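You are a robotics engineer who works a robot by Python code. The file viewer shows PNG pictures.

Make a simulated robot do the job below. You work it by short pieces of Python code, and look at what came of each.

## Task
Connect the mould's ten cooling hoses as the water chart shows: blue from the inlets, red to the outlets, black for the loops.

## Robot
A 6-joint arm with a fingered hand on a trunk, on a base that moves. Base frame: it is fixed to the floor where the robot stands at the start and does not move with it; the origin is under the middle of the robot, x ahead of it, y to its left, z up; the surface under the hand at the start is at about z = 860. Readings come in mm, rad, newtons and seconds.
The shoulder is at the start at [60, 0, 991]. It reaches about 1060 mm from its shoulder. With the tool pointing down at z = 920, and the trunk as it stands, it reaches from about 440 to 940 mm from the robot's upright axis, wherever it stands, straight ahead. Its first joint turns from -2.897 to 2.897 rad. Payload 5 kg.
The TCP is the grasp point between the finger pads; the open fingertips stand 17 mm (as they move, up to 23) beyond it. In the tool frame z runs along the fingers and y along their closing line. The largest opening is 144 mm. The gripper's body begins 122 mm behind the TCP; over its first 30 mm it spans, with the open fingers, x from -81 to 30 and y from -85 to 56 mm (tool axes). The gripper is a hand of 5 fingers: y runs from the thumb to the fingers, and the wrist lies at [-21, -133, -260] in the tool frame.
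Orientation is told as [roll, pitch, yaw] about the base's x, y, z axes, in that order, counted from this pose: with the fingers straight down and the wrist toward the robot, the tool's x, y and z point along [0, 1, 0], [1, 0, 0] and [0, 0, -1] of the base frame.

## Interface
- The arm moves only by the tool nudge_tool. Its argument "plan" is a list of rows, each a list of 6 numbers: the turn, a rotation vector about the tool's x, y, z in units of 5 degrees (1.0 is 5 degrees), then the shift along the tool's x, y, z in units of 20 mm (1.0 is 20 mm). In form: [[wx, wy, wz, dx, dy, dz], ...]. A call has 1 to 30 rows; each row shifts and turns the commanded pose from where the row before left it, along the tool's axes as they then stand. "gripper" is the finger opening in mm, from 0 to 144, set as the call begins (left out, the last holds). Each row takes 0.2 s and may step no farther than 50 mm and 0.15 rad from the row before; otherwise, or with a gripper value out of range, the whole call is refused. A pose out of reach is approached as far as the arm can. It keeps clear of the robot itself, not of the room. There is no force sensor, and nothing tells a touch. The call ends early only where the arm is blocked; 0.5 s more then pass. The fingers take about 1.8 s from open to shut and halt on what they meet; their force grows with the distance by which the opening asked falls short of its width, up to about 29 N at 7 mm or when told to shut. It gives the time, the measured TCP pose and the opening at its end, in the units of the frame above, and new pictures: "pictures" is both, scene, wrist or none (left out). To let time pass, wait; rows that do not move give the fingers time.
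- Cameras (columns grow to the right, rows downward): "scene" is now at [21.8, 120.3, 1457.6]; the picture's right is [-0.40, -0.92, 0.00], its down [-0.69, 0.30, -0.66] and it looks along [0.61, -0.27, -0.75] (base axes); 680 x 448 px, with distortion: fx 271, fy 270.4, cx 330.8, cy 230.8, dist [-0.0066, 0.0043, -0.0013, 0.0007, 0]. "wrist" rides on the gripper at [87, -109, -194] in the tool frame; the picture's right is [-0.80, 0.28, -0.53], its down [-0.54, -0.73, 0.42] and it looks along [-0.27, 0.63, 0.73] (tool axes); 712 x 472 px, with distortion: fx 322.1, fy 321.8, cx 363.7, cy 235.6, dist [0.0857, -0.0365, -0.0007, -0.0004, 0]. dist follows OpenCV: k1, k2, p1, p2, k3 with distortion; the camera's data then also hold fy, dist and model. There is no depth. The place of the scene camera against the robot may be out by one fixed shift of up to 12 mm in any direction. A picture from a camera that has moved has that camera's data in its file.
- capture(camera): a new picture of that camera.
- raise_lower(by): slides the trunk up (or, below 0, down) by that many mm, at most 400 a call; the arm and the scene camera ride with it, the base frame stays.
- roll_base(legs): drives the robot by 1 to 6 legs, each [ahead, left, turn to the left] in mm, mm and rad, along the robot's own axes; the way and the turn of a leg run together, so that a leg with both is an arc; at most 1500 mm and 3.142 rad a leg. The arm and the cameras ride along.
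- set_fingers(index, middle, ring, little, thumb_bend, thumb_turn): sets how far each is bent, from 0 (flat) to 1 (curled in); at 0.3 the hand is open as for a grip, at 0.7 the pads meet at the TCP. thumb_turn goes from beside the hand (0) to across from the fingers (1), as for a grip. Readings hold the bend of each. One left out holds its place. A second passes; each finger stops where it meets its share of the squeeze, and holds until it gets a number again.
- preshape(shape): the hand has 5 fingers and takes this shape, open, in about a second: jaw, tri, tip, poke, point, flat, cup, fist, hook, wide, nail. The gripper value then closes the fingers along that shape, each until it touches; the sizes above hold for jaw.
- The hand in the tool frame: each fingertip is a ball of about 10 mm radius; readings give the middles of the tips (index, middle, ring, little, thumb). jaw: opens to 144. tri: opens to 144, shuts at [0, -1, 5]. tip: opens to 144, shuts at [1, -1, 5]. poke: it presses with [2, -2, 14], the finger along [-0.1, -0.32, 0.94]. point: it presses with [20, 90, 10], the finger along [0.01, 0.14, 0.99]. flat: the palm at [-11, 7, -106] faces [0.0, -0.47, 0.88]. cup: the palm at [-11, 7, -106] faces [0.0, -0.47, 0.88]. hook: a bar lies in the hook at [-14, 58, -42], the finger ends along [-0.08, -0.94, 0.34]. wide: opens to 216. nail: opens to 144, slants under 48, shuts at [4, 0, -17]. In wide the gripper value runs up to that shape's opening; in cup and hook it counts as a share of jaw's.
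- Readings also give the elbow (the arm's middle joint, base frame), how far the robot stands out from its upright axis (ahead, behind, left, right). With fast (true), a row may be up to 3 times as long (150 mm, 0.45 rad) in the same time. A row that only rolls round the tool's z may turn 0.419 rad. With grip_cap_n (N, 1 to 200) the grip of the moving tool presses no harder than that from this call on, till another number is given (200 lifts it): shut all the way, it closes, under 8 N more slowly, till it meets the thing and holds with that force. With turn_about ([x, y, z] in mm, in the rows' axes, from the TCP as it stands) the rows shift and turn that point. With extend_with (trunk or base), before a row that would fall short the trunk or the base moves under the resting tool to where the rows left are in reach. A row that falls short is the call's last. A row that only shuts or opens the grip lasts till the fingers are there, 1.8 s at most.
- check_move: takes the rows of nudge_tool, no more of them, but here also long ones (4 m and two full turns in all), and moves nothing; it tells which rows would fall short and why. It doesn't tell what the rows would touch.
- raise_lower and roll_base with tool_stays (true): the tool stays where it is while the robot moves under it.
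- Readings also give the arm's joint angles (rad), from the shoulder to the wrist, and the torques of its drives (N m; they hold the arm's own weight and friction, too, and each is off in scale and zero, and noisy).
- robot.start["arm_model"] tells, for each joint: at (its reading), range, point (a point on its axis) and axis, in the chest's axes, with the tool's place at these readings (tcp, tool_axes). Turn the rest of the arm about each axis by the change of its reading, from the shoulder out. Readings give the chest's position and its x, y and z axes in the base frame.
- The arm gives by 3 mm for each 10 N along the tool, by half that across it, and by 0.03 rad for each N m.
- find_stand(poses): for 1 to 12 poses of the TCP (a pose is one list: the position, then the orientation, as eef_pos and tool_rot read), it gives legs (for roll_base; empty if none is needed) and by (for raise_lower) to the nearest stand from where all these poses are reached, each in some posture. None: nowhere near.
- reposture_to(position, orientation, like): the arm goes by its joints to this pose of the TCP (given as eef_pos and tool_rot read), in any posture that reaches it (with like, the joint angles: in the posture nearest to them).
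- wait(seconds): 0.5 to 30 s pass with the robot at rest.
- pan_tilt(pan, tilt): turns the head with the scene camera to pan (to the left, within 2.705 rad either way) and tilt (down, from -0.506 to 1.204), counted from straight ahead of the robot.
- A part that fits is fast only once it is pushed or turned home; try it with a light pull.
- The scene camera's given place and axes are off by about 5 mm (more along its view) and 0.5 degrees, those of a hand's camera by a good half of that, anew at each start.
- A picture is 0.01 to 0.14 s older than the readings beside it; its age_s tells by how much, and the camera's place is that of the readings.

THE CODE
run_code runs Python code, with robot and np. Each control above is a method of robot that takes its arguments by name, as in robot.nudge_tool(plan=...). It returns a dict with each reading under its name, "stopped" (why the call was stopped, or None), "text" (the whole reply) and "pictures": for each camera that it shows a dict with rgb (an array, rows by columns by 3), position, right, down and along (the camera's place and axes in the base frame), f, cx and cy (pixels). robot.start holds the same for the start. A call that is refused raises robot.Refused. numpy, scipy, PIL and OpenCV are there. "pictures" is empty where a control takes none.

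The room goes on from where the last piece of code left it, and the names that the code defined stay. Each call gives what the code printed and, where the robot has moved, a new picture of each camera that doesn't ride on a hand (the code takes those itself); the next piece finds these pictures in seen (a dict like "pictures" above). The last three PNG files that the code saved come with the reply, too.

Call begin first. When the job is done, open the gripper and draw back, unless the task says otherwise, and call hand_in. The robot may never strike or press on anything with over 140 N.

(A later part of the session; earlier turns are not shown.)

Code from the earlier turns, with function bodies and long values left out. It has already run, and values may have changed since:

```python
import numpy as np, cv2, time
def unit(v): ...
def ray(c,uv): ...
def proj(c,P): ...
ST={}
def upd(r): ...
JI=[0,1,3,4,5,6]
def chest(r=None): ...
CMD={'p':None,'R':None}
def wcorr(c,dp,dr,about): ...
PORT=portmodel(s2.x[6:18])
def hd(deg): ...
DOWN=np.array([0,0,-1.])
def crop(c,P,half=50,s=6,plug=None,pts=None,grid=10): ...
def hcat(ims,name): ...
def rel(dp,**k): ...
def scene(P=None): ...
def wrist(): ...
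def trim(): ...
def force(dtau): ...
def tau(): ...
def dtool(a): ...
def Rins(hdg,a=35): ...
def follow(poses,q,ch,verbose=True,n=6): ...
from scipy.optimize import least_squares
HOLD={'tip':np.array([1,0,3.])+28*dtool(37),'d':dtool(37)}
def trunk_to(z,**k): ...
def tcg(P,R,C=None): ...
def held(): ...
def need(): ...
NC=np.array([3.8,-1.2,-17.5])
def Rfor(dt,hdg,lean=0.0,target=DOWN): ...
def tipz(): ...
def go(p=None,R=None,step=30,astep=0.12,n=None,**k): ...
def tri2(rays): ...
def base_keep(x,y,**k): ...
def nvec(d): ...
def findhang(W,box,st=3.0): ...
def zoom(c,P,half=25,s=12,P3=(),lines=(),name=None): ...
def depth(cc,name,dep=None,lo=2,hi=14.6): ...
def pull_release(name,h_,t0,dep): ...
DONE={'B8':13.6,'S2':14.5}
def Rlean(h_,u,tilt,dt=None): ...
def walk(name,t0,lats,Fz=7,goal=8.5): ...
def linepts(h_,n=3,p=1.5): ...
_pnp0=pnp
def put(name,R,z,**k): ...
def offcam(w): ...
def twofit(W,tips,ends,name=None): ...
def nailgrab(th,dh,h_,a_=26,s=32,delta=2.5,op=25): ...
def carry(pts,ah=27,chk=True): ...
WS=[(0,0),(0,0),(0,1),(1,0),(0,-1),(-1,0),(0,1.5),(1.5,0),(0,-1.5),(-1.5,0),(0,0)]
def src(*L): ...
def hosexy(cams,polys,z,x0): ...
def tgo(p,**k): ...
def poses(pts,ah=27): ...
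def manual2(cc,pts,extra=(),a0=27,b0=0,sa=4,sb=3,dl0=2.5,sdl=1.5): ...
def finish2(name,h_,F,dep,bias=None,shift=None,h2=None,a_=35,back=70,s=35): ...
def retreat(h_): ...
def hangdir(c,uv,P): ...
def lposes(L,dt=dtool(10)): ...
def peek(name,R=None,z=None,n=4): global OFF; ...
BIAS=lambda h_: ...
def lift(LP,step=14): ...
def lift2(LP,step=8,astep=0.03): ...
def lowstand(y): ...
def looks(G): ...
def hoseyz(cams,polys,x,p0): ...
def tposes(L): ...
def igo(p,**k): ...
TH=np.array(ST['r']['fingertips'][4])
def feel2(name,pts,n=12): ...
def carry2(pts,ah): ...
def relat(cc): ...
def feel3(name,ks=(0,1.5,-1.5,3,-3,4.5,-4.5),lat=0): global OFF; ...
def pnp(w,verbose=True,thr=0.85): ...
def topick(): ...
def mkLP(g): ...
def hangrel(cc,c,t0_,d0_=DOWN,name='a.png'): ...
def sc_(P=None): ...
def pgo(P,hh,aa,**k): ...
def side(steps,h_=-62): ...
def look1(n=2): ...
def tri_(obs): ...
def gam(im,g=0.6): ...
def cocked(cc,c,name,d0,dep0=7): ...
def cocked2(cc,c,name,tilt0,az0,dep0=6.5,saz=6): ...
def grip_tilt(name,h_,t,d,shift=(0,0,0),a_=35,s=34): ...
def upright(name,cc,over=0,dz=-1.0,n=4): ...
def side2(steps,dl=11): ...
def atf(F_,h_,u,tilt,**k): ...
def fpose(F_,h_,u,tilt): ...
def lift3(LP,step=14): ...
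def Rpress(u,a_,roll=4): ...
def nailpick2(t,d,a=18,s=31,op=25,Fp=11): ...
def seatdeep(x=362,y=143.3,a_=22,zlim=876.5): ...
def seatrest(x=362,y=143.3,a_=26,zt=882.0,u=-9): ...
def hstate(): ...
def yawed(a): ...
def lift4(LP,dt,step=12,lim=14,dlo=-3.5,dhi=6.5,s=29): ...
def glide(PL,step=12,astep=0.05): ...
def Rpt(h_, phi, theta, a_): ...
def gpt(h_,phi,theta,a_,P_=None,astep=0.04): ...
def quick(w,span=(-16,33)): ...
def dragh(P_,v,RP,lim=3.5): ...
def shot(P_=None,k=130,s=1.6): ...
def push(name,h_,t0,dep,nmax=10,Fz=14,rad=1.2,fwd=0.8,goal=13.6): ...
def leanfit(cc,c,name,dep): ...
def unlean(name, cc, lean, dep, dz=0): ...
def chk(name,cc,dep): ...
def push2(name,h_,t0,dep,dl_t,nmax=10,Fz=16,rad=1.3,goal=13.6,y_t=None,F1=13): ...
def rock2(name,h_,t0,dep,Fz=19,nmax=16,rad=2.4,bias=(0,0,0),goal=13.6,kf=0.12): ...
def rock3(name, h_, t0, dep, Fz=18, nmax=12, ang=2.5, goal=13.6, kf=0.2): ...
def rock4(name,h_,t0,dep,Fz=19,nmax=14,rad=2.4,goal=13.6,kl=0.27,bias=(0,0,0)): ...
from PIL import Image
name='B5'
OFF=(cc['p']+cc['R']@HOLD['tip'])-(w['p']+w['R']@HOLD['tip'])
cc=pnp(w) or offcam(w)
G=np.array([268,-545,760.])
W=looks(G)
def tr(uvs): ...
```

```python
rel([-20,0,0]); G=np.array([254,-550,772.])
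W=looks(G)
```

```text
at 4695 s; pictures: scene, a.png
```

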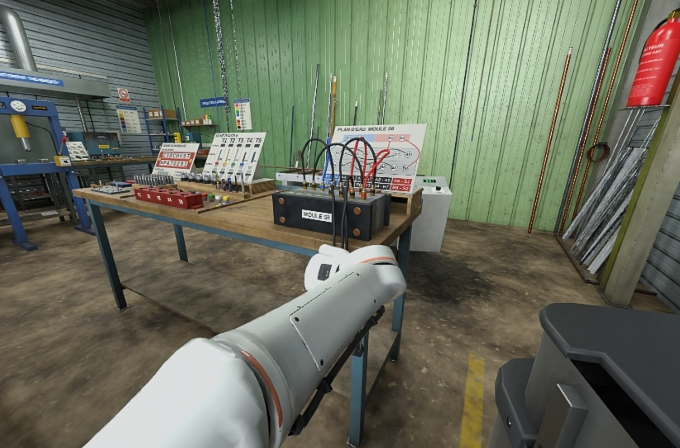

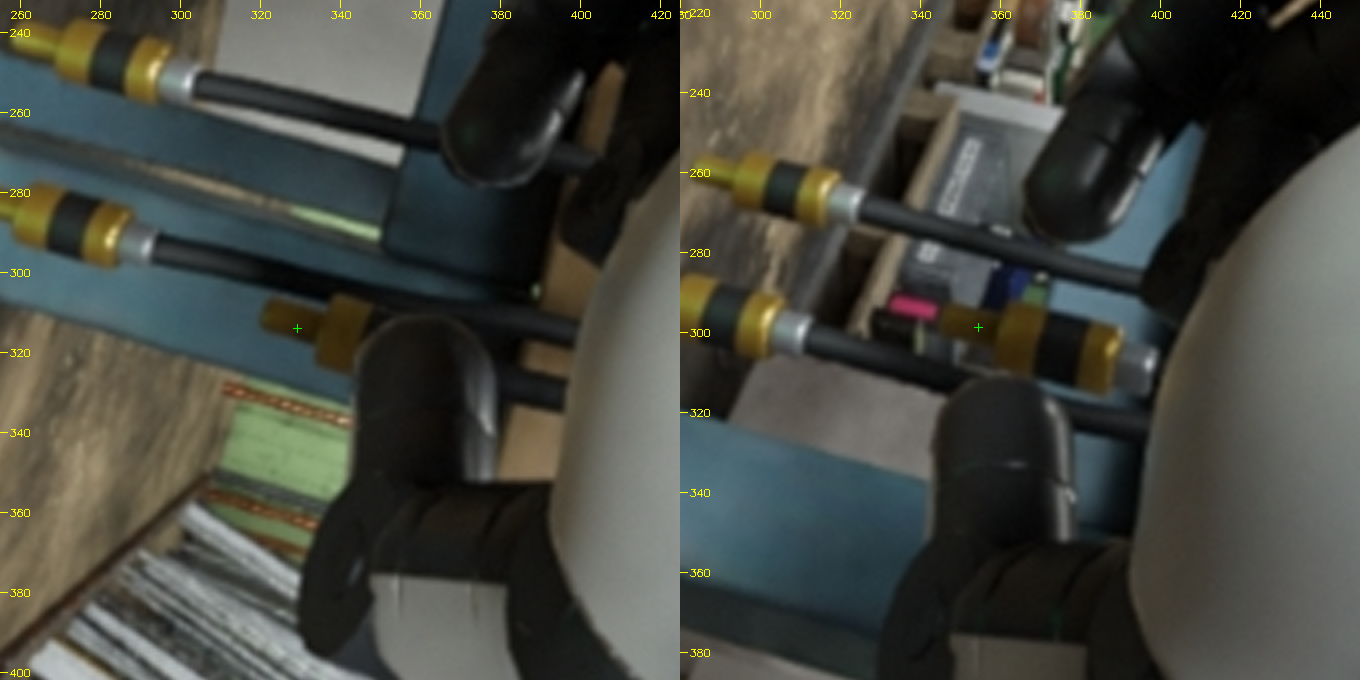

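```python
Ra=Rins(-35,30); rel([-15,0,0]); go(tcg(G-hd(-35)*80+[-14,-28,48],Ra,NC),Ra,step=15,astep=0.06); W=[wrist(),W[1]]
hcat([zoom(w,G+[0,0,15],50,7,[G]) for w in W],'a.png')
```

```text
Traceback (most recent call last):
  File "code536", line 1, in <module>
    Ra=Rins(-35,30); rel([-15,0,0]); go(tcg(G-hd(-35)*80+[-14,-28,48],Ra,NC),Ra,step=15,astep=0.06); W=[wrist(),W[1]]
                                     ~~^^^^^^^^^^^^^^^^^^^^^^^^^^^^^^^^^^^^^^^^^^^^^^^^^^^^^^^^^^^^
  File "code104", line 10, in go
    if not t.startswith('every row'): raise Short(t)
                                      ^^^^^^^^^^^^^^
Short: would fall short: row 10, 11, 12 (row 10: the arm would meet the robot's body; short by 4.0 mm and 0.052 rad; another posture of the arm reaches the last pose; with extend_with the robot looks for a place from which the rows are in reach)
fingertips at the last pose, as now bent (base frame): [[191.0, -512.0, 818.0], [143.0, -515.0, 857.0], [141.0, -520.0, 882.0], [141.0, -521.0, 902.0], [159.0, -552.0, 820.0]]
at 4696 s; pictures: scene
```

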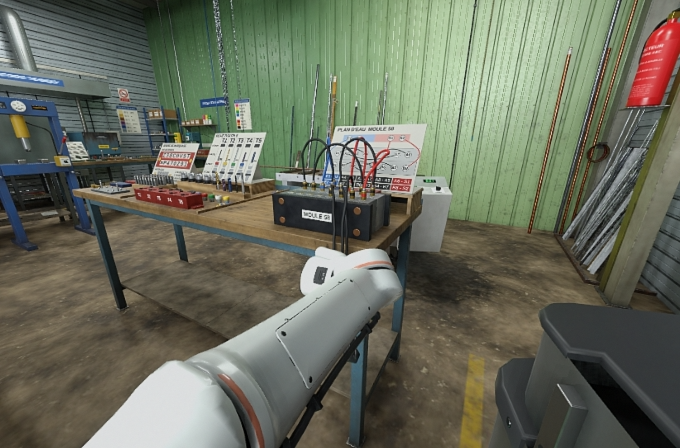

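```python
Ra=Rins(-30,30); go(tcg(G-hd(-30)*62+[-2,-22,48],Ra,NC),Ra,step=15,astep=0.06); W=[wrist(),W[1]]
hcat([zoom(w,G+[0,0,15],50,7,[G]) for w in W],'a.png')
```

```text
at 4698 s; pictures: scene, a.png
```

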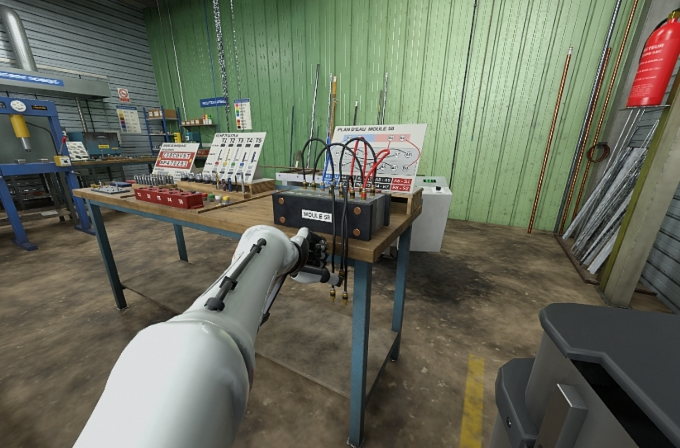

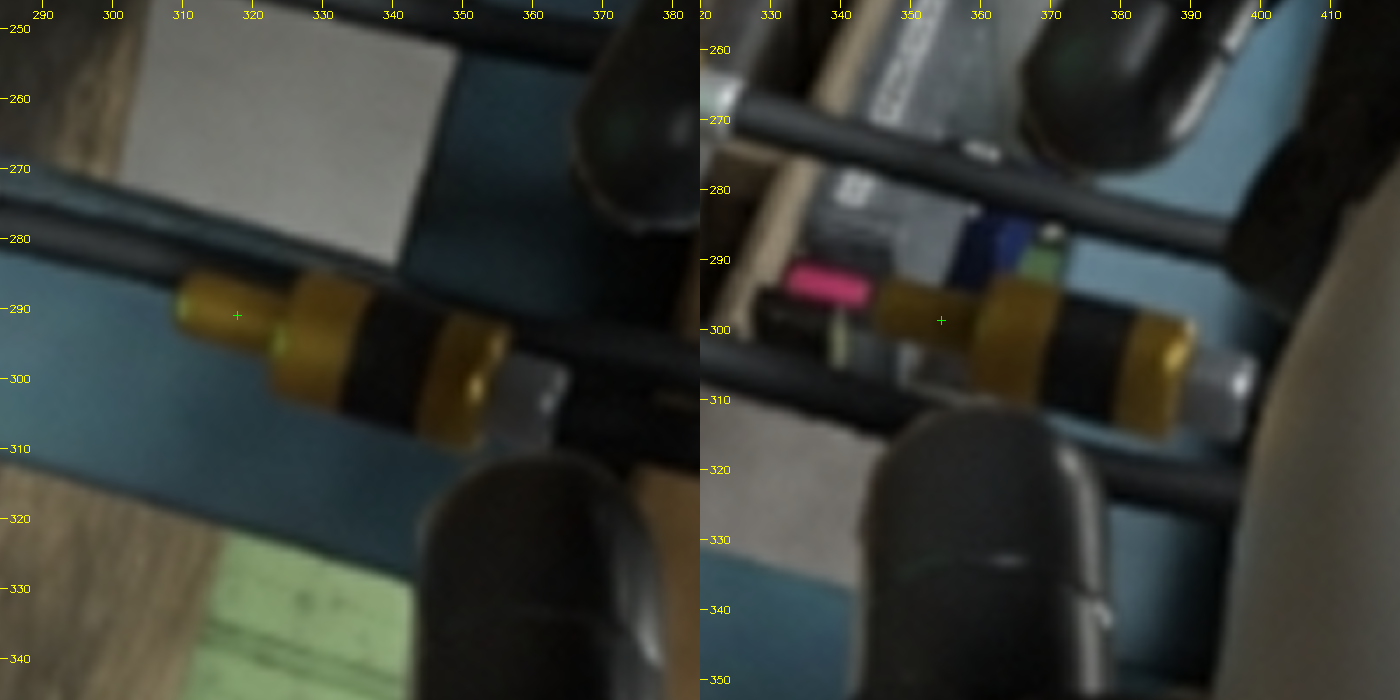

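```python
t,d=twofit(W,[(310,289),(345.5,297)],[(363,305),(397.5,309.5)],name='b.png'); print(t,d)
nailgrab(t,d,1,a_=28,s=32,delta=2.8)
print(held())
```

```text
fit tip [ 254.604 -549.508  764.35 ] d [-0.001  0.019 -1.   ] rms 0.67 sd [0.286 0.122 0.109 0.008 0.015]
len 48.0 pinch [ 254.6 -550.1  795.3]
[ 254.604 -549.508  764.35 ] [-0.001  0.019 -1.   ]
trim [-0.438  0.237 -2.228] [-0.003 -0.001  0.005]
before: delta 2.2 y 0.2 tips [  2.7  24.2 -14.3   3.2 -23.8 -17.9]
in hand: tip [32.134 -2.45  -1.706] a 21.9 b -3.7 s 32.2 off [-1.468  0.839  3.792] lean [6.3 2.5]
29.5
at 4706 s; pictures: scene, b.png, a.png
```

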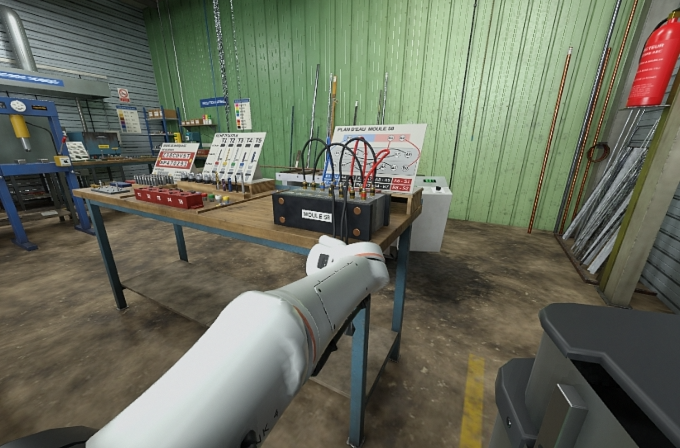

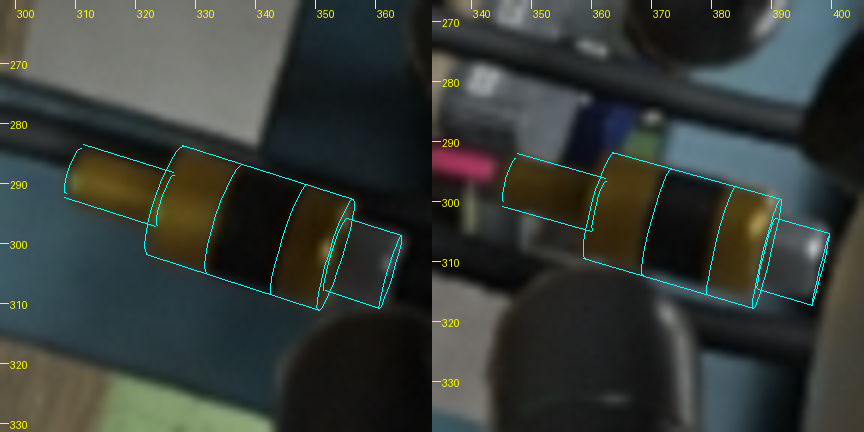

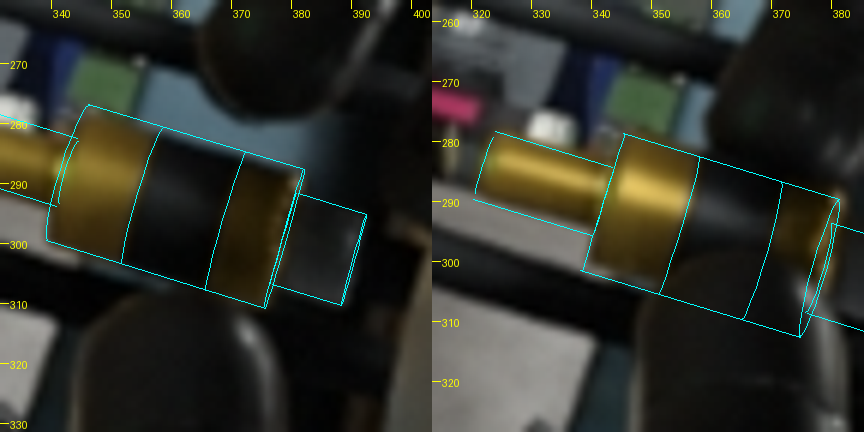

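```python
pts=[([245,-548,820],0),([250,-535,880],-6),([265,-512,960],-20),([295,-480,1035],-35)]
PL=[(tcg(P,Rfor(dtool(26),hh),NC),Rfor(dtool(26),hh)) for P,hh in pts]
o=follow(PL,np.array(ST['r']['joint angles']),chest())
rel([-10,0,8]); carry2(pts,26)
w=wrist(); t=w['p']+w['R']@HOLD['tip']; d=w['R']@HOLD['d']; hcat([crop(w,t-20*d,36,8,(t,d))],'a.png'); Image.fromarray(w['rgb']).save('b.png')
```

```text
[ 262. -547.  816.] [ 1.68 -0.27  2.02  1.    0.63 -2.75] sv 0.30 lim 0.18 err 0.000 elbow [-367. -749.  982.] wr [  38. -680.  949.]
[ 267. -536.  876.] [ 1.58 -0.27  1.87  0.61  0.53 -2.22] sv 0.25 lim 0.33 err 0.000 elbow [-366. -755.  982.] wr [  30. -645. 1009.]
[ 282. -517.  956.] [ 1.37 -0.17  1.58 -0.4   0.61 -1.19] sv 0.23 lim 0.73 err 0.000 elbow [-329. -749.  986.] wr [  25. -565. 1089.]
[ 310. -489. 1031.] [ 1.2   0.13  1.07 -0.96  1.07 -0.9 ] sv 0.32 lim 1.03 err 0.000 elbow [-244. -690.  977.] wr [  50. -469. 1164.]
sep 29.5 [1.204, 0.131, 0.0, 1.059, -0.969, 1.079, -0.908]
at 4713 s; pictures: scene, a.png, b.png
```

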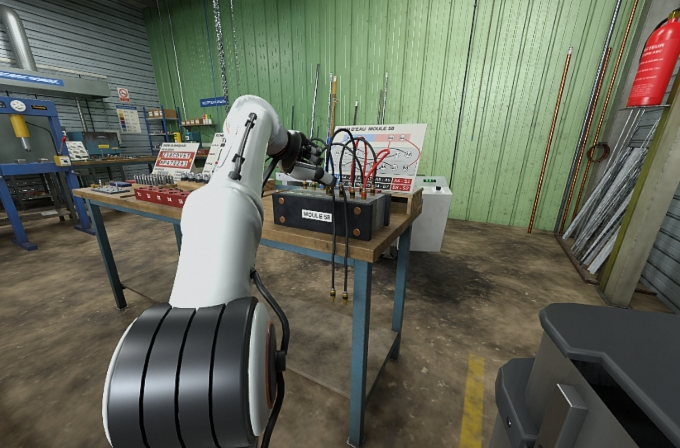

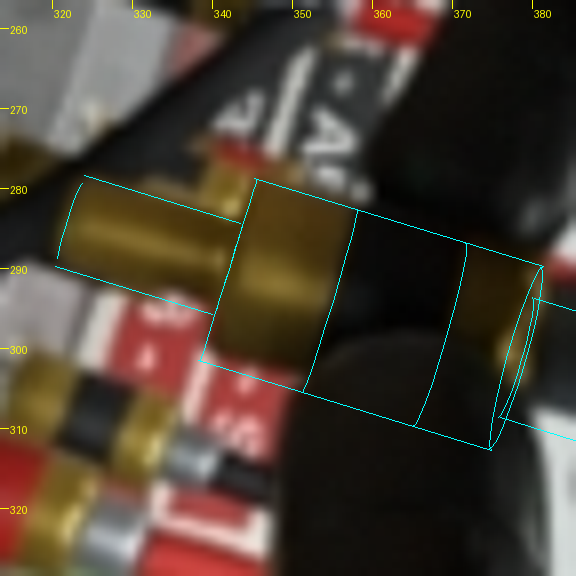

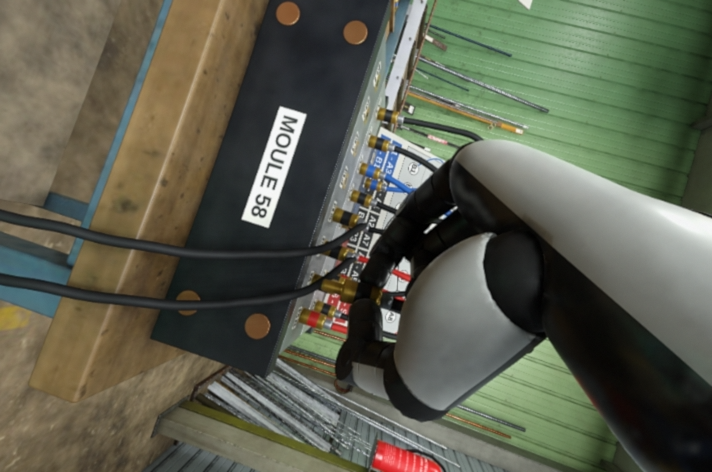

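```python
trunk_to(742,tool_stays=True); need()
pts=[([330,-430,1045],-45),([375,-395,1045],-56)]
PL=[(tcg(P,Rfor(dtool(26),hh),NC),Rfor(dtool(26),hh)) for P,hh in pts]
o=follow(PL,np.array(ST['r']['joint angles']),chest())
assert min(x[0][JI][2] for x in o)>0.45
carry2(pts,26)
name='B4'
r=base_keep(-175,PORT[name][1]-262,tool_stays=True); need(); print(ST['p'],ST['r']['robot x, y, heading'],ST['r']['joint angles'])
w=wrist(); cc=pnp(w); OFF=(cc['p']+cc['R']@HOLD['tip'])-(w['p']+w['R']@HOLD['tip']); print(OFF)
t=cc['p']+cc['R']@HOLD['tip']; d=cc['R']@HOLD['d']; hcat([crop(cc,t-20*d,36,8,(t,d))],'a.png'); Image.fromarray(w['rgb']).save('b.png')
```

```text
[ 343. -441. 1041.] [ 1.11  0.3   1.1  -1.3   1.13 -0.51] sv 0.39 lim 1.07 err 0.000 elbow [-205. -644. 1068.] wr [  90. -377. 1174.]
[ 386. -409. 1041.] [ 1.08  0.76  0.41 -1.45  1.51 -0.74] sv 0.10 lim 0.38 err 0.013 elbow [-116. -552.  972.] wr [ 145. -301. 1170.]
Traceback (most recent call last):
  File "code540", line 5, in <module>
    assert min(x[0][JI][2] for x in o)>0.45
           ^^^^^^^^^^^^^^^^^^^^^^^^^^^^^^^^
AssertionError
at 4715 s; pictures: scene
```

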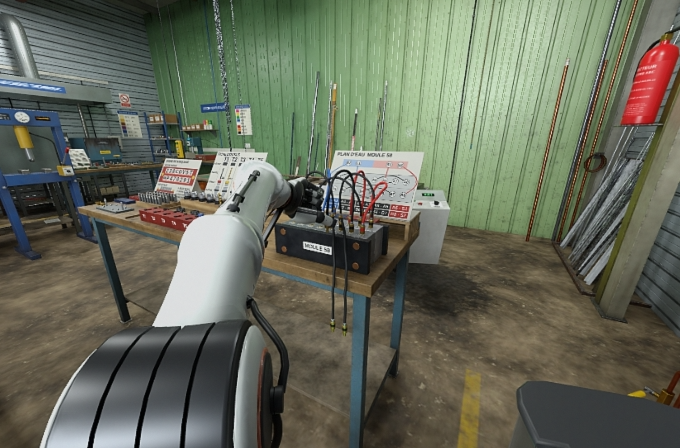

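```python
carry2([([330,-430,1045],-45)],26)
name='B4'
r=base_keep(-245,-700,tool_stays=True); need(); print(ST['p'],ST['r']['robot x, y, heading'],ST['r']['joint angles'])
pts=[([375,-395,1045],-56)]
PL=[(tcg(P,Rfor(dtool(26),hh),NC),Rfor(dtool(26),hh)) for P,hh in pts]
o=follow(PL,np.array(ST['r']['joint angles']),chest())
assert min(x[0][JI][2] for x in o)>0.6
carry2(pts,26)
r=base_keep(-175,PORT[name][1]-262,tool_stays=True); need(); print(ST['p'],ST['r']['robot x, y, heading'],ST['r']['joint angles'])
w=wrist(); cc=pnp(w); OFF=(cc['p']+cc['R']@HOLD['tip'])-(w['p']+w['R']@HOLD['tip']); print(OFF)
t=cc['p']+cc['R']@HOLD['tip']; d=cc['R']@HOLD['d']; hcat([crop(cc,t-20*d,36,8,(t,d))],'a.png'); Image.fromarray(w['rgb']).save('b.png')
```

```text
sep 30.5 [1.115, 0.297, 0.0, 1.108, -1.297, 1.124, -0.513]
[ 341.9 -441.8 1041.4] [-247.4, -696.6, 1.851] [1.206, -0.016, 0.0, 1.489, -1.25, 0.988, -0.461]
[ 386. -409. 1041.] [ 1.15  0.29  1.12 -1.43  1.29 -0.47] sv 0.41 lim 1.09 err 0.000 elbow [-155. -553. 1069.] wr [ 150. -297. 1174.]
sep 29.8 [1.15, 0.298, 0.0, 1.107, -1.428, 1.297, -0.48]
[ 386.  -405.7 1039. ] [-175.8, -647.5, 1.851] [1.141, 0.023, 0.0, 1.447, -1.447, 1.264, -0.396]
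pnp 3 B1 B2 B3 shift [ 0.728 -0.835 -0.419] rot [ 0.114  0.04  -0.381] rms 0.16
[ 0.731 -0.827 -0.417]
at 4724 s; pictures: scene, a.png, b.png
```

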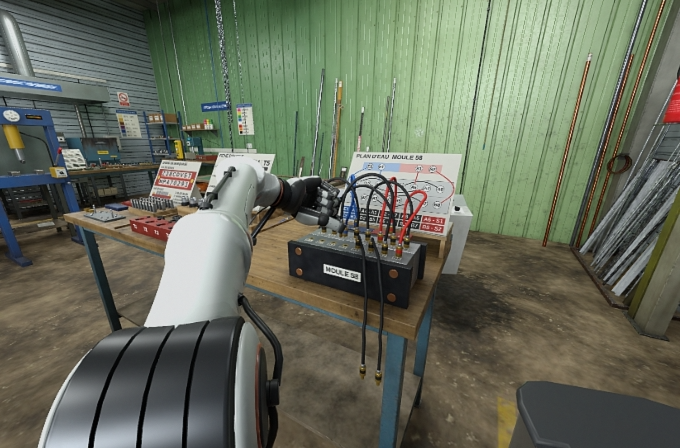

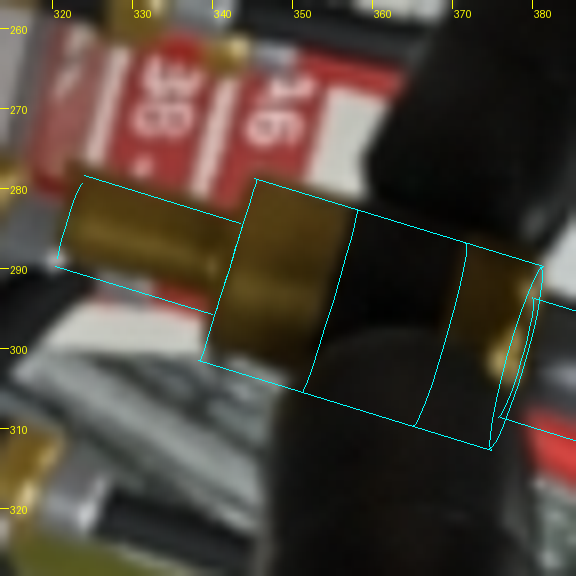

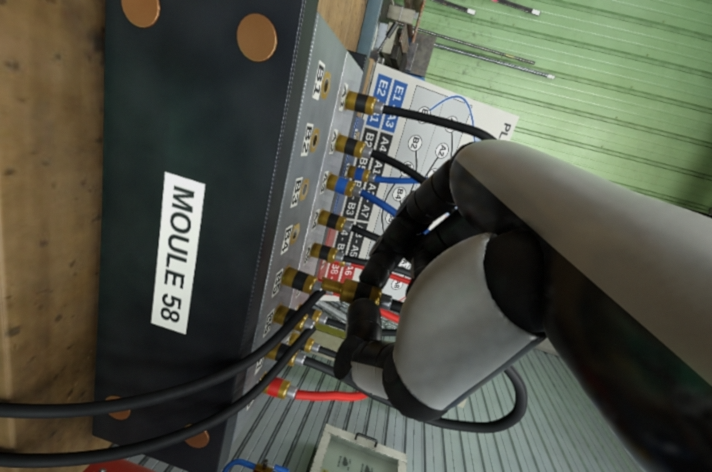

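```python
t,d=manual2(cc,[(0,(322.2,283.8)),(14.2,(341.8,290.0))],[],a0=26,b0=-1,dl0=3)
h=-70
R=Rlean(h,0,0); go(PORT[name]+[-8,0,30]-R@HOLD['tip']-OFF,R,step=10,astep=0.04); need()
cc,c=peek(name,R,10)
```

```text
a,b,s,delta,y [26.1 -1.1 32.8  3.3 -0.8]
pnp: too few ['B1', 'B2']
tip-port [-0.5 -0.  11.8] lean [-0.   0.4] px [322.2 283.8] [341.8 289.9] scene col [np.float64(344.8), np.float64(345.0)] port col 344.8
at 4727 s; pictures: scene, a.png
```

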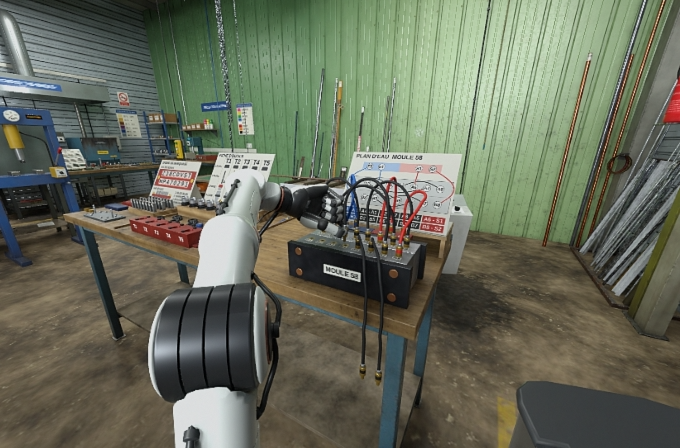

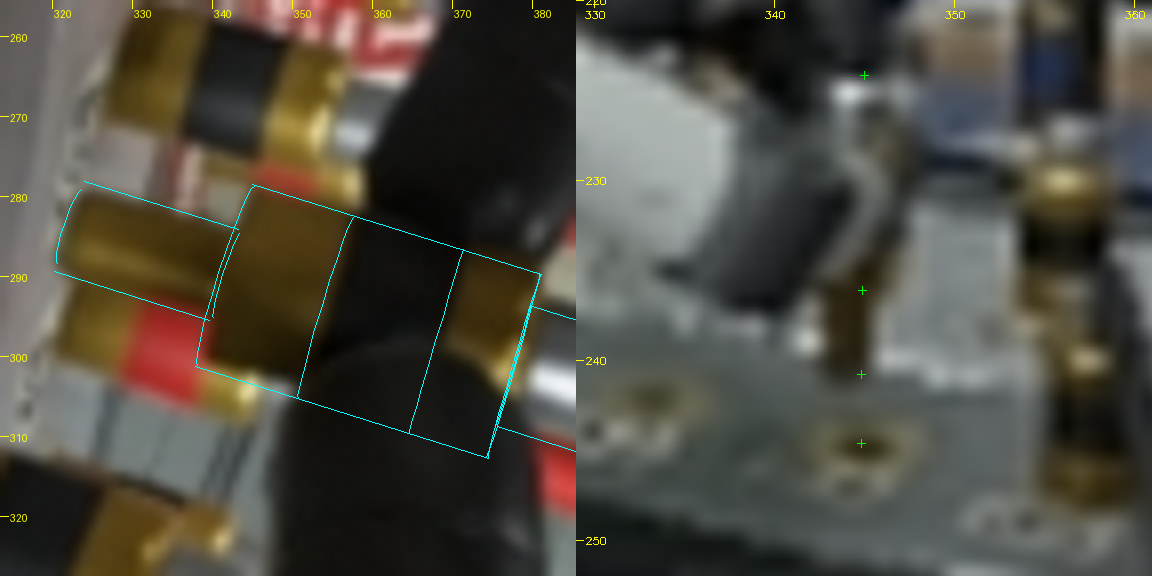

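```python
t,d=manual2(cc,[(0,(322.4,284.2)),(14.2,(341.8,290.1))],[(c,4,343.95),(c,45,344.4)],a0=26,b0=-1,dl0=3,sdl=2)
print(t-PORT[name],np.degrees(-d[:2]))
put(name,Rlean(h,0,0),6); trim()
cc,c=peek(name)
```

```text
a,b,s,delta,y [25.4 -2.3 32.4  1.8 -1.4]
[-2.395  1.349 12.215] [1.358 0.168]
trim [0.078 0.543 0.949] [ 0.001 -0.     0.   ]
pnp: too few ['B1']
tip-port [-0.8 -0.   8. ] lean [-0. -0.] px [322.1 284.2] [342.1 290. ] scene col [np.float64(344.8), np.float64(345.0)] port col 344.8
at 4728 s; pictures: scene, a.png
```

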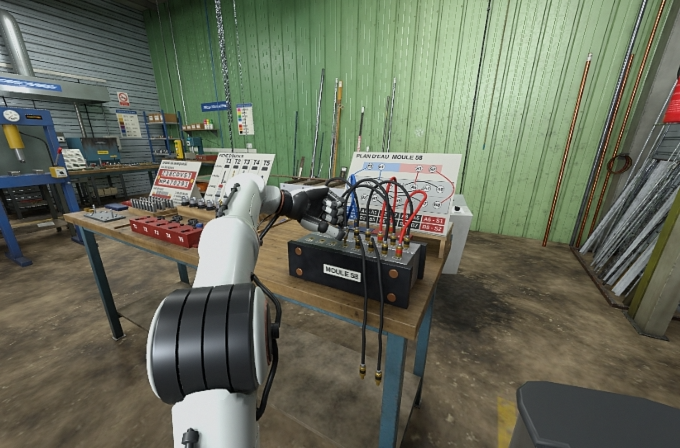

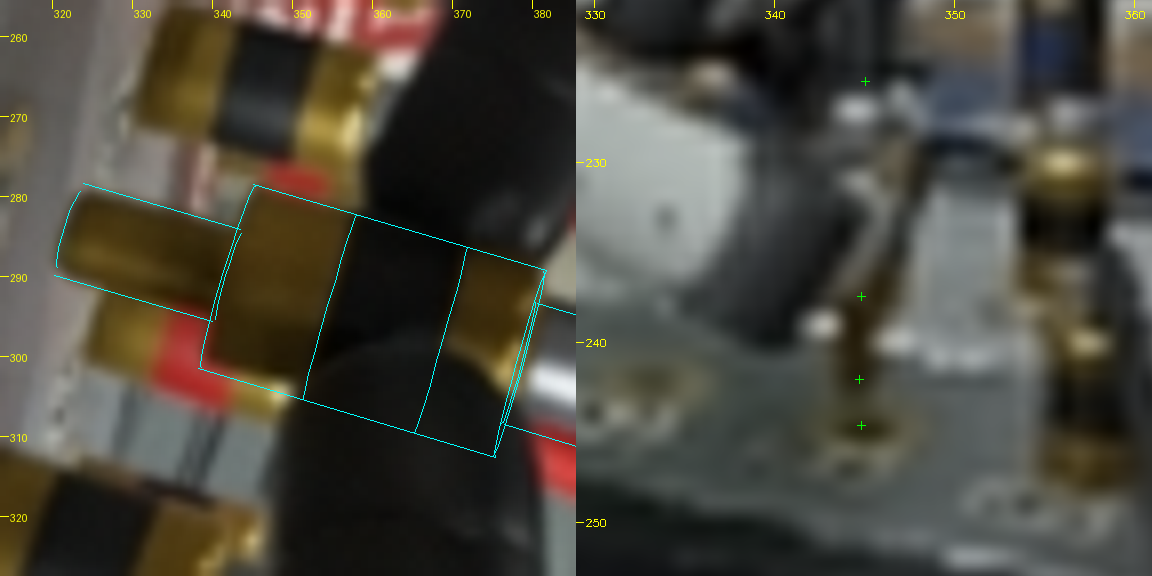

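```python
w=wrist(); cc=offcam(w); t=cc['p']+cc['R']@HOLD['tip']
hcat([zoom(cc,PORT['B4'],45,10,[PORT['B3'],PORT['B4'],PORT['B5'],t])],'a.png'); print(w['position'],proj(cc,PORT['B4']))
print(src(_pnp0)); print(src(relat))
```

```text
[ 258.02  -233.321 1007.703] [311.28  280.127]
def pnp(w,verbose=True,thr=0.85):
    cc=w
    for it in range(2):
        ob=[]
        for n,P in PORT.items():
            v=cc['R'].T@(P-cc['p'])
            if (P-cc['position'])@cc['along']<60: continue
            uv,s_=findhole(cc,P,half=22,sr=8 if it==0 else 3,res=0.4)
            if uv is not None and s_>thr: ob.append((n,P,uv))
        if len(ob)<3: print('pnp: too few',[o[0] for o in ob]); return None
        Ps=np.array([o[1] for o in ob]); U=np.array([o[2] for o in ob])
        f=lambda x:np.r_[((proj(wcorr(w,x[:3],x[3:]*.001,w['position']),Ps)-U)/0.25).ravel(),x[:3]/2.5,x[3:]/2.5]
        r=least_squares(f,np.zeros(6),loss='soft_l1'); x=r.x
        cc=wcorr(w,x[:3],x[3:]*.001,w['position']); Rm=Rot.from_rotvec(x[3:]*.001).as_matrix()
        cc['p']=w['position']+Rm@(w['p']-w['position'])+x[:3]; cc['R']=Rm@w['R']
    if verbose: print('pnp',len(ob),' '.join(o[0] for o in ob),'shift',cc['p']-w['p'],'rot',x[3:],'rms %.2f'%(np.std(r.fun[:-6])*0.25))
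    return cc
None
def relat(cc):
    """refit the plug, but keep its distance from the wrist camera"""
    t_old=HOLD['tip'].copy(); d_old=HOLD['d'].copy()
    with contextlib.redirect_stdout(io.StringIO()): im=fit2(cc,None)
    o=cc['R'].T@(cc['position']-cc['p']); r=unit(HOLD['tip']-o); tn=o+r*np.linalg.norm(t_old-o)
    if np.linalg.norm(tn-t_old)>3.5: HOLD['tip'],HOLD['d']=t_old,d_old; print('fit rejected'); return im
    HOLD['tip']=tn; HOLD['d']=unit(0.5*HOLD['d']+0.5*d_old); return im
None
at 4728 s; pictures: a.png
```

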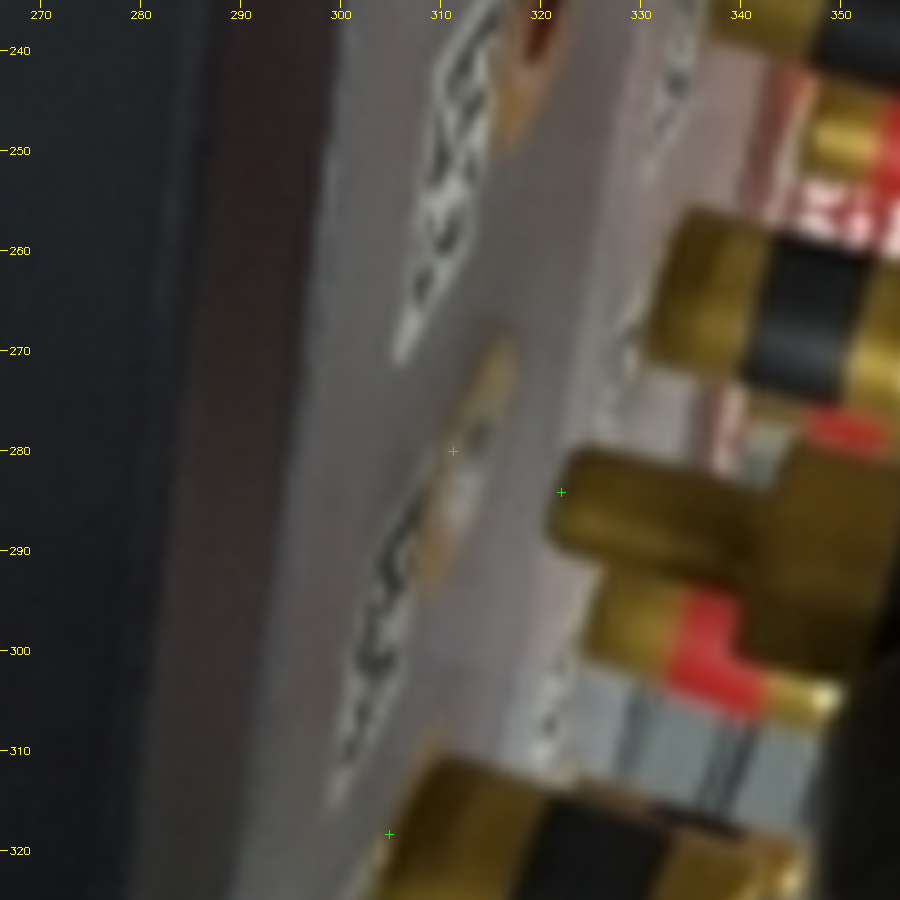

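```python
def fixoff(w,obs):
    global OFF
    O0=OFF.copy()
    def f(x):
        cc=wcorr(w,x,np.zeros(3),w['position']); return np.r_[np.concatenate([(proj(cc,PORT[n])-uv)/0.3 for n,uv in obs]),(x-O0)/1.5]
    OFF=least_squares(f,O0).x; print('OFF',OFF)
fixoff(w,[('B4',(312.7,281.5))])
cc=offcam(w); t,d=manual2(cc,[(0,(322.3,284.5)),(14.2,(341.9,290.2))],[(c,4,344.55),(c,45,344.7)],a0=25.5,b0=-2,dl0=2,sdl=2)
print(t-PORT[name],np.degrees(-d[:2]))
t0=feel2(name,linepts(h),8)
cc,c=peek(name)
```

```text
OFF [ 1.002 -0.255 -1.584]
a,b,s,delta,y [26.  -2.9 32.4  1.6 -1.3]
[-0.659  0.378  6.903] [0.269 0.687]
touch [1.3 0.6 3.2] [ 0.3 -0.2 -4.1] mean xy [ 0.  -0.4]
pnp: too few []
tip-port [ 0.3 -0.2 -4.1] lean [0.3 0.7] px [322.1 284.5] [342.1 290.1] scene col [np.float64(344.9), np.float64(345.1)] port col 344.8
at 4732 s; pictures: scene, a.png
```

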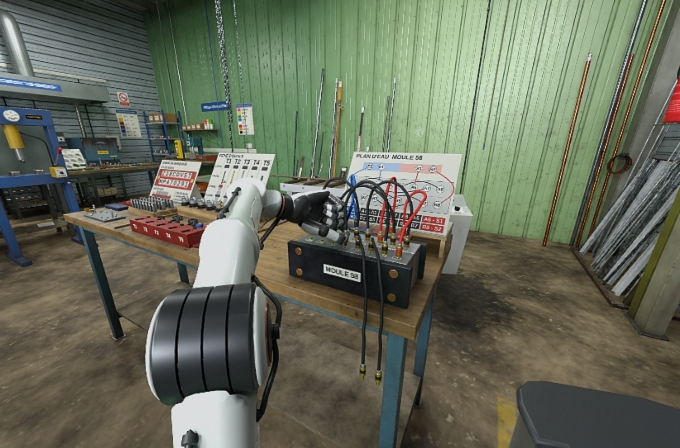

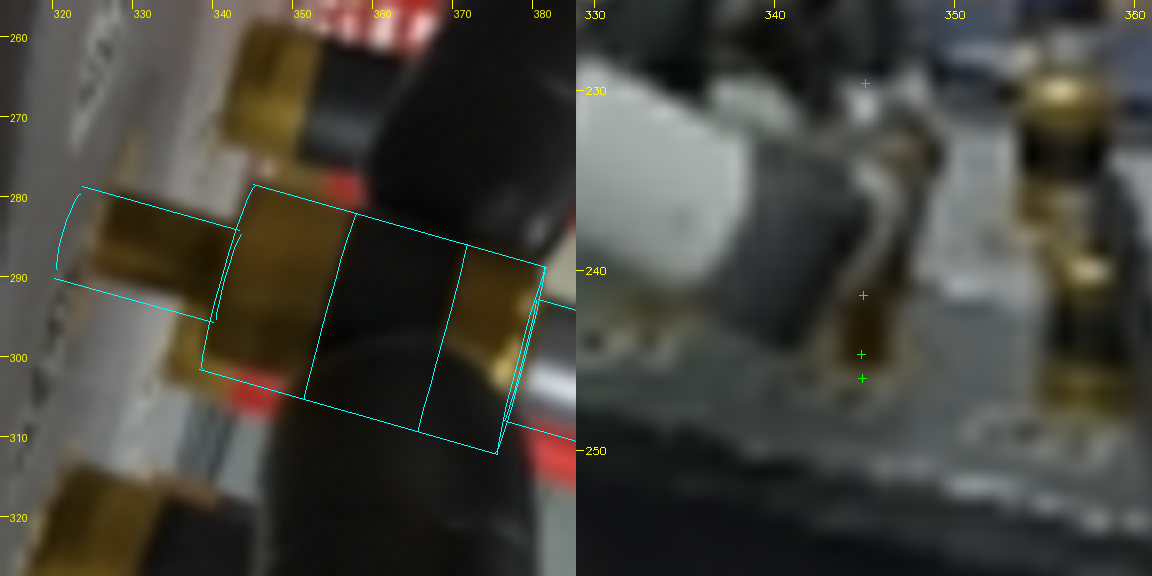

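```python
F,cc=walk(name,t0,WS[:3],Fz=7,goal=8)
G=CMD['p']+CMD['R']@NC; Rt=Rfor(unit(dtool(31)+[0,-0.02,0]),h)
go(tcg(G,Rt,NC),Rt,astep=0.02); print(force(tau()-t0).round(1),held())
w=wrist(); cc=pnp(w,False); dep,t,d=depth(cc,name,5.5); print(dep)
HOLD['tip']=cc['R'].T@(PORT[name]+[0,0,-dep]-cc['p']); HOLD['d']=cc['R'].T@DOWN
g=cc['R'].T@(PORT[name]+[0,0,25]-cc['p'])-NC; print('delta',g@nvec(HOLD['d']),g)
hcat([crop(cc,t-20*d,36,8,(t,d))],'a.png')
```

```text
[0 0] F [-0.7  0.2  5.5] tip [ 0.4  0.1 -4.6] sep 29.8
[0 0] F [-1.   0.1  5.5] tip [ 0.6 -0.3 -4.6] sep 29.8
[0 1] F [-1.  -0.7  5.7] tip [ 1.2  1.8 -5.8] sep 29.8
[ 1.8 -1.6  2.5] 29.8
6.742154843453477
delta 1.5770263613112154 [-0.845 -2.106  1.359]
at 4735 s; pictures: scene, a.png
```

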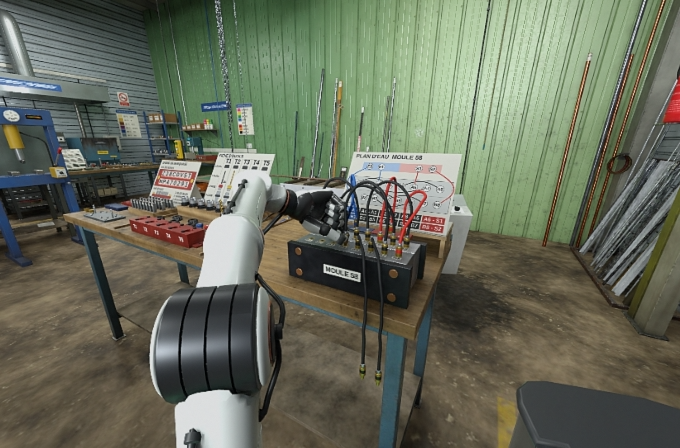

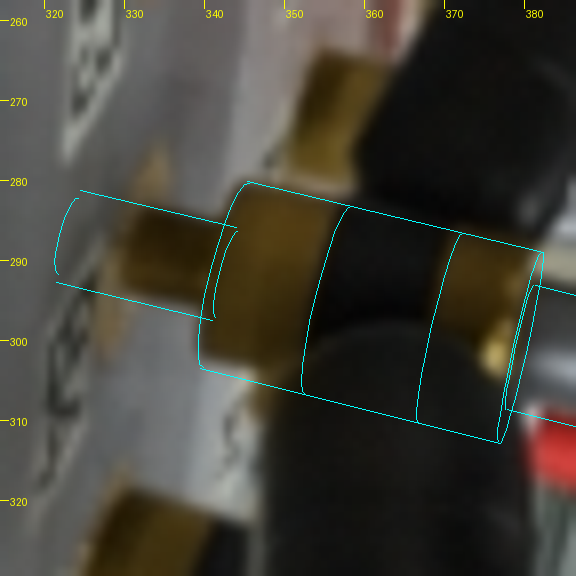

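```python
dep,F,cc,t,d=push2(name,h,t0,dep,1.5,y_t=-0.5,rad=1.8,nmax=12,F1=14,Fz=16)
hcat([crop(cc,t-20*d,36,8,(t,d))],'a.png')
```

```text
B4 [ 3 -2  5] 7.3/7.1 d1.7 y-0.3 s29.8 | [ 3 -2  8] 8.8/8.4 d2.9 y0.2 s30.2 | [ 2  0 11] 9.6/9.4 d1.9 y0.6 s30.2 | [ 8  2 15] 9.5/9.5 d1.6 y1.7 s29.7 | [ 3  1 15] 9.7/9.8 d1.5 y1.5 s29.9 | [ 3  2 15] 9.9/10.1 d1.3 y1.6 s29.9 | [ 3  0 15] 9.7/9.9 d1.5 y1.6 s29.9 | [ 2  0 15] 10.5/10.9 d2.4 y0.8 s29.9 | [ 1  1 16] 10.1/10.6 d1.3 y1.9 s29.9 | [ 1 -1 16] 10.5/10.9 d2.0 y0.6 s29.9 | [ 0  0 16] 10.5/10.9 d1.3 y0.4 s29.9 | [ 6  2 14] 10.5/10.8 d1.6 y1.6 s29.9
at 4741 s; pictures: scene, a.png
```

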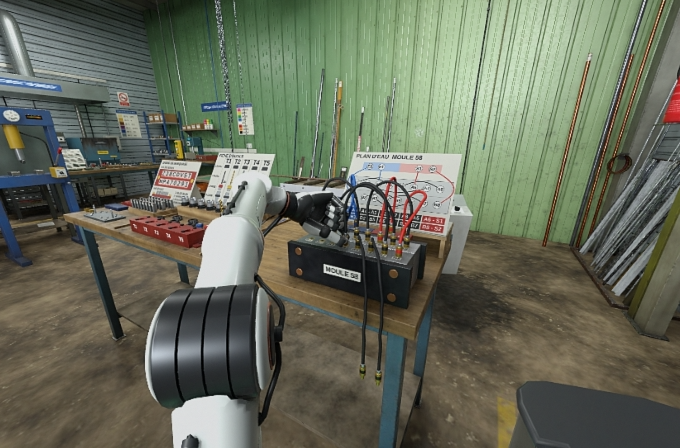

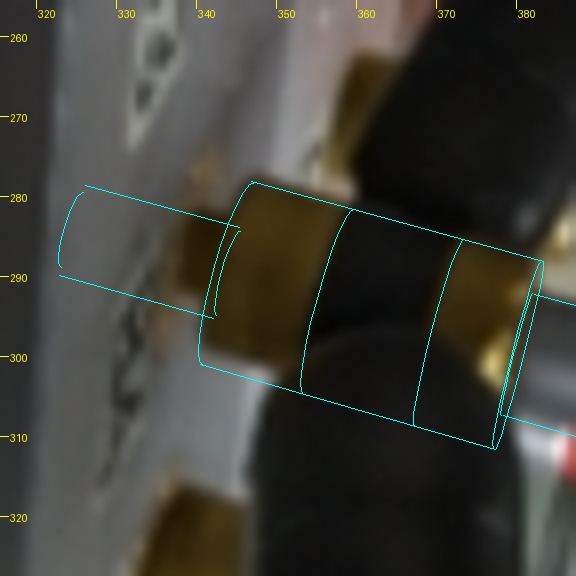

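```python
dep,F,cc,t,d=push2(name,h,t0,dep,1.5,y_t=0.0,rad=2.2,nmax=12,F1=16,Fz=20)
hcat([crop(cc,t-20*d,36,8,(t,d))],'a.png')
```

```text
B4 [ 6  2 17] 12.4/12.6 d1.7 y2.2 s29.4 | [ 8  0 14] 14.4/14.5 d3.0 y2.6 s28.4 | [ 3  2 16] 15.0/16.1 d2.7 y1.0 s28.4
at 4743 s; pictures: scene, a.png
```

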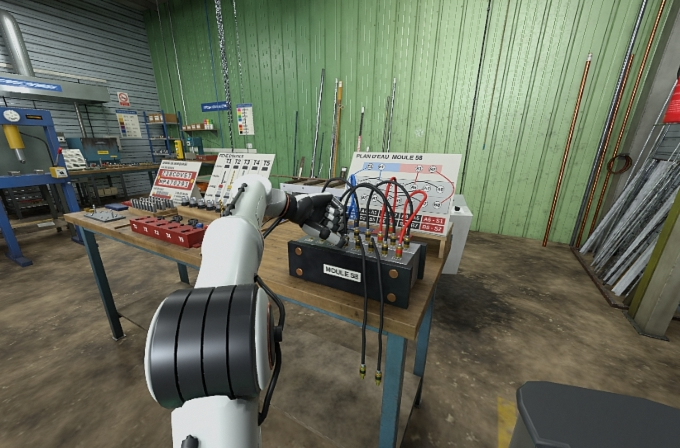

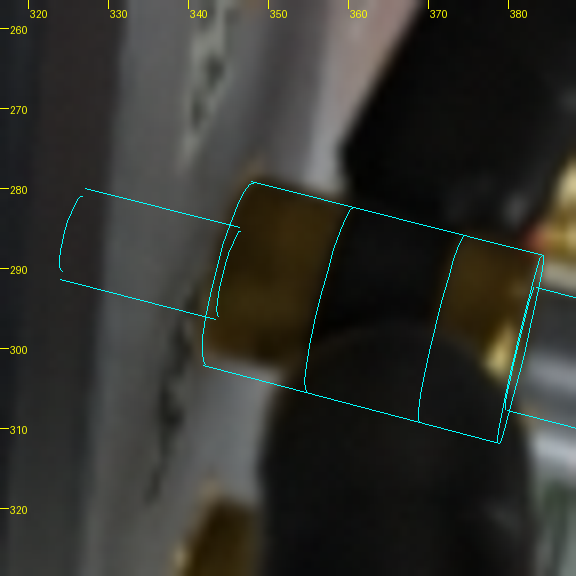

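```python
rel([0,0,-1.0]); print(force(tau()-t0).round(1))
F=force(tau()-t0); rel([0,0,F[2]*0.5],n=2)
i0=pull_release(name,h,t0,14.2)
rel(-35*hd(h)+[-20,0,25],step=10)
w=wrist(); cc=pnp(w) or offcam(w); Image.fromarray(w['rgb']).save('b.png')
ims=[i0]
for nm in ['B4','B5']:
    dep,t,d=depth(cc,nm,13.5); print(nm,dep); ims.append(crop(cc,t-22*d,32,7,(t,d)))
hcat(ims,'a.png')
```

```text
[ 4.8  3.5 18.1]
pull [ 5.1  3.6 -6.7] depth 14.3
B4 free: depth 14.3
pnp: too few ['B1', 'B2']
B4 14.75361760255521
B5 14.880994898377708
at 4751 s; pictures: scene, b.png, a.png
```

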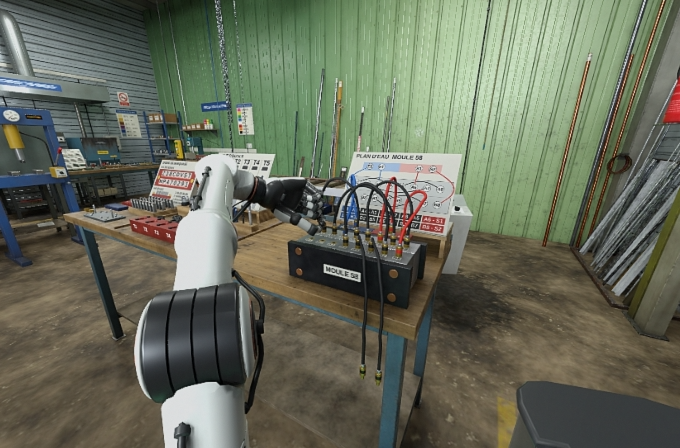

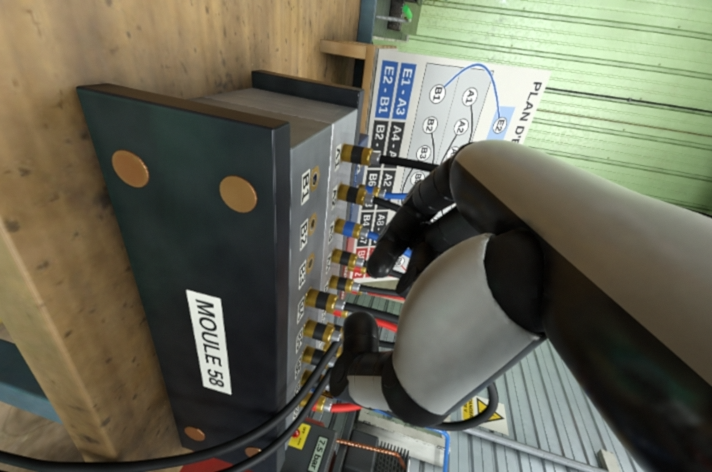

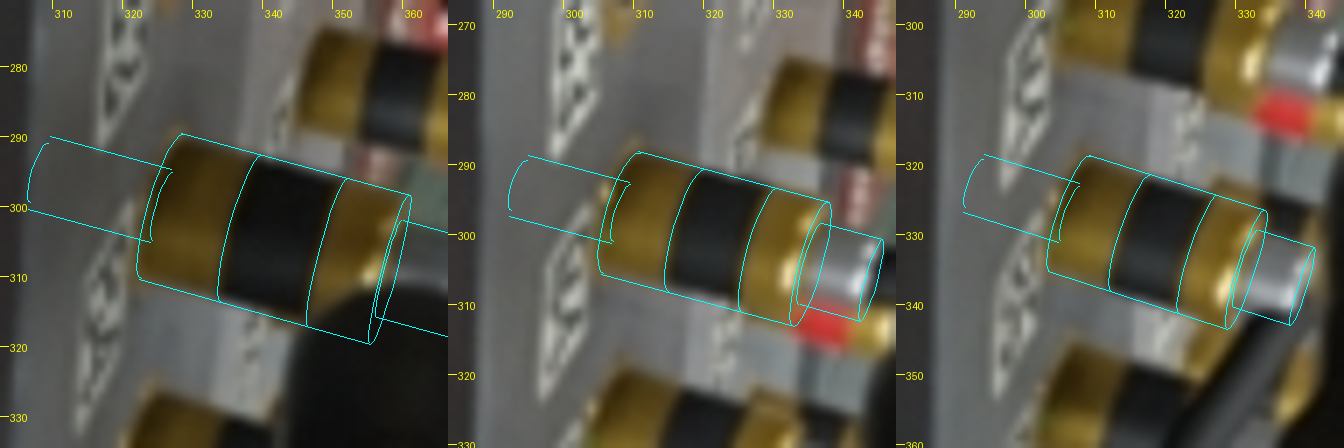

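```python
DONE['B4']=14.4
def lowstand2(y,zt=630):
    go([370,ST['p'][1],1085],Rins(-55,35),step=15,astep=0.06)
    b=ST['r']['robot x, y, heading']; print('tool will be at',ST['p'][:2]+[-295-b[0],y-250-b[1]])
    base_keep(-295,b[1]); base_keep(-295,y-250); upd(robot.preshape(shape='nail')); go(gripper=30); trunk_to(zt); print(ST['p'],ST['r']['robot x, y, heading'],ST['r']['chest position'])
lowstand2(-548,560)
G=np.array([283,-548,695.])
Ra=Rins(-30,30); Rb=Rins(3,33)
PL=[(tcg(G-hd(-30)*62+[-2,-22,48],Ra,NC),Ra),(tcg(G-hd(3)*62+[0,-30,32],Rb,NC),Rb),(tcg(G+[0,0,15],Rins(1,27),NC),Rins(1,27))]
o=follow(PL,np.array(ST['r']['joint angles']),chest())
```

```text
tool will be at [ 252.1 -490.2]
[ 252.8 -497.5  935.8] [-293.4, -797.7, 1.844] [-295.0, -800.4, 590.8]
[ 243. -546.  738.] [ 1.29 -0.26  2.06 -1.16  0.45 -0.19] sv 0.22 lim 0.50 err 0.000 elbow [-356. -771.  943.] wr [ -10. -555.  886.]
[ 238. -579.  721.] [ 1.79 -0.27  2.09  0.95  0.83 -2.84] sv 0.11 lim 0.16 err 0.000 elbow [-368. -746.  942.] wr [  38. -723.  880.]
[ 300. -546.  705.] [ 1.69 -0.12  2.04  1.27  0.62 -3.  ] sv 0.30 lim 0.00 err 0.067 elbow [-314. -743.  947.] wr [  81. -684.  843.]
at 4761 s; pictures: scene
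```

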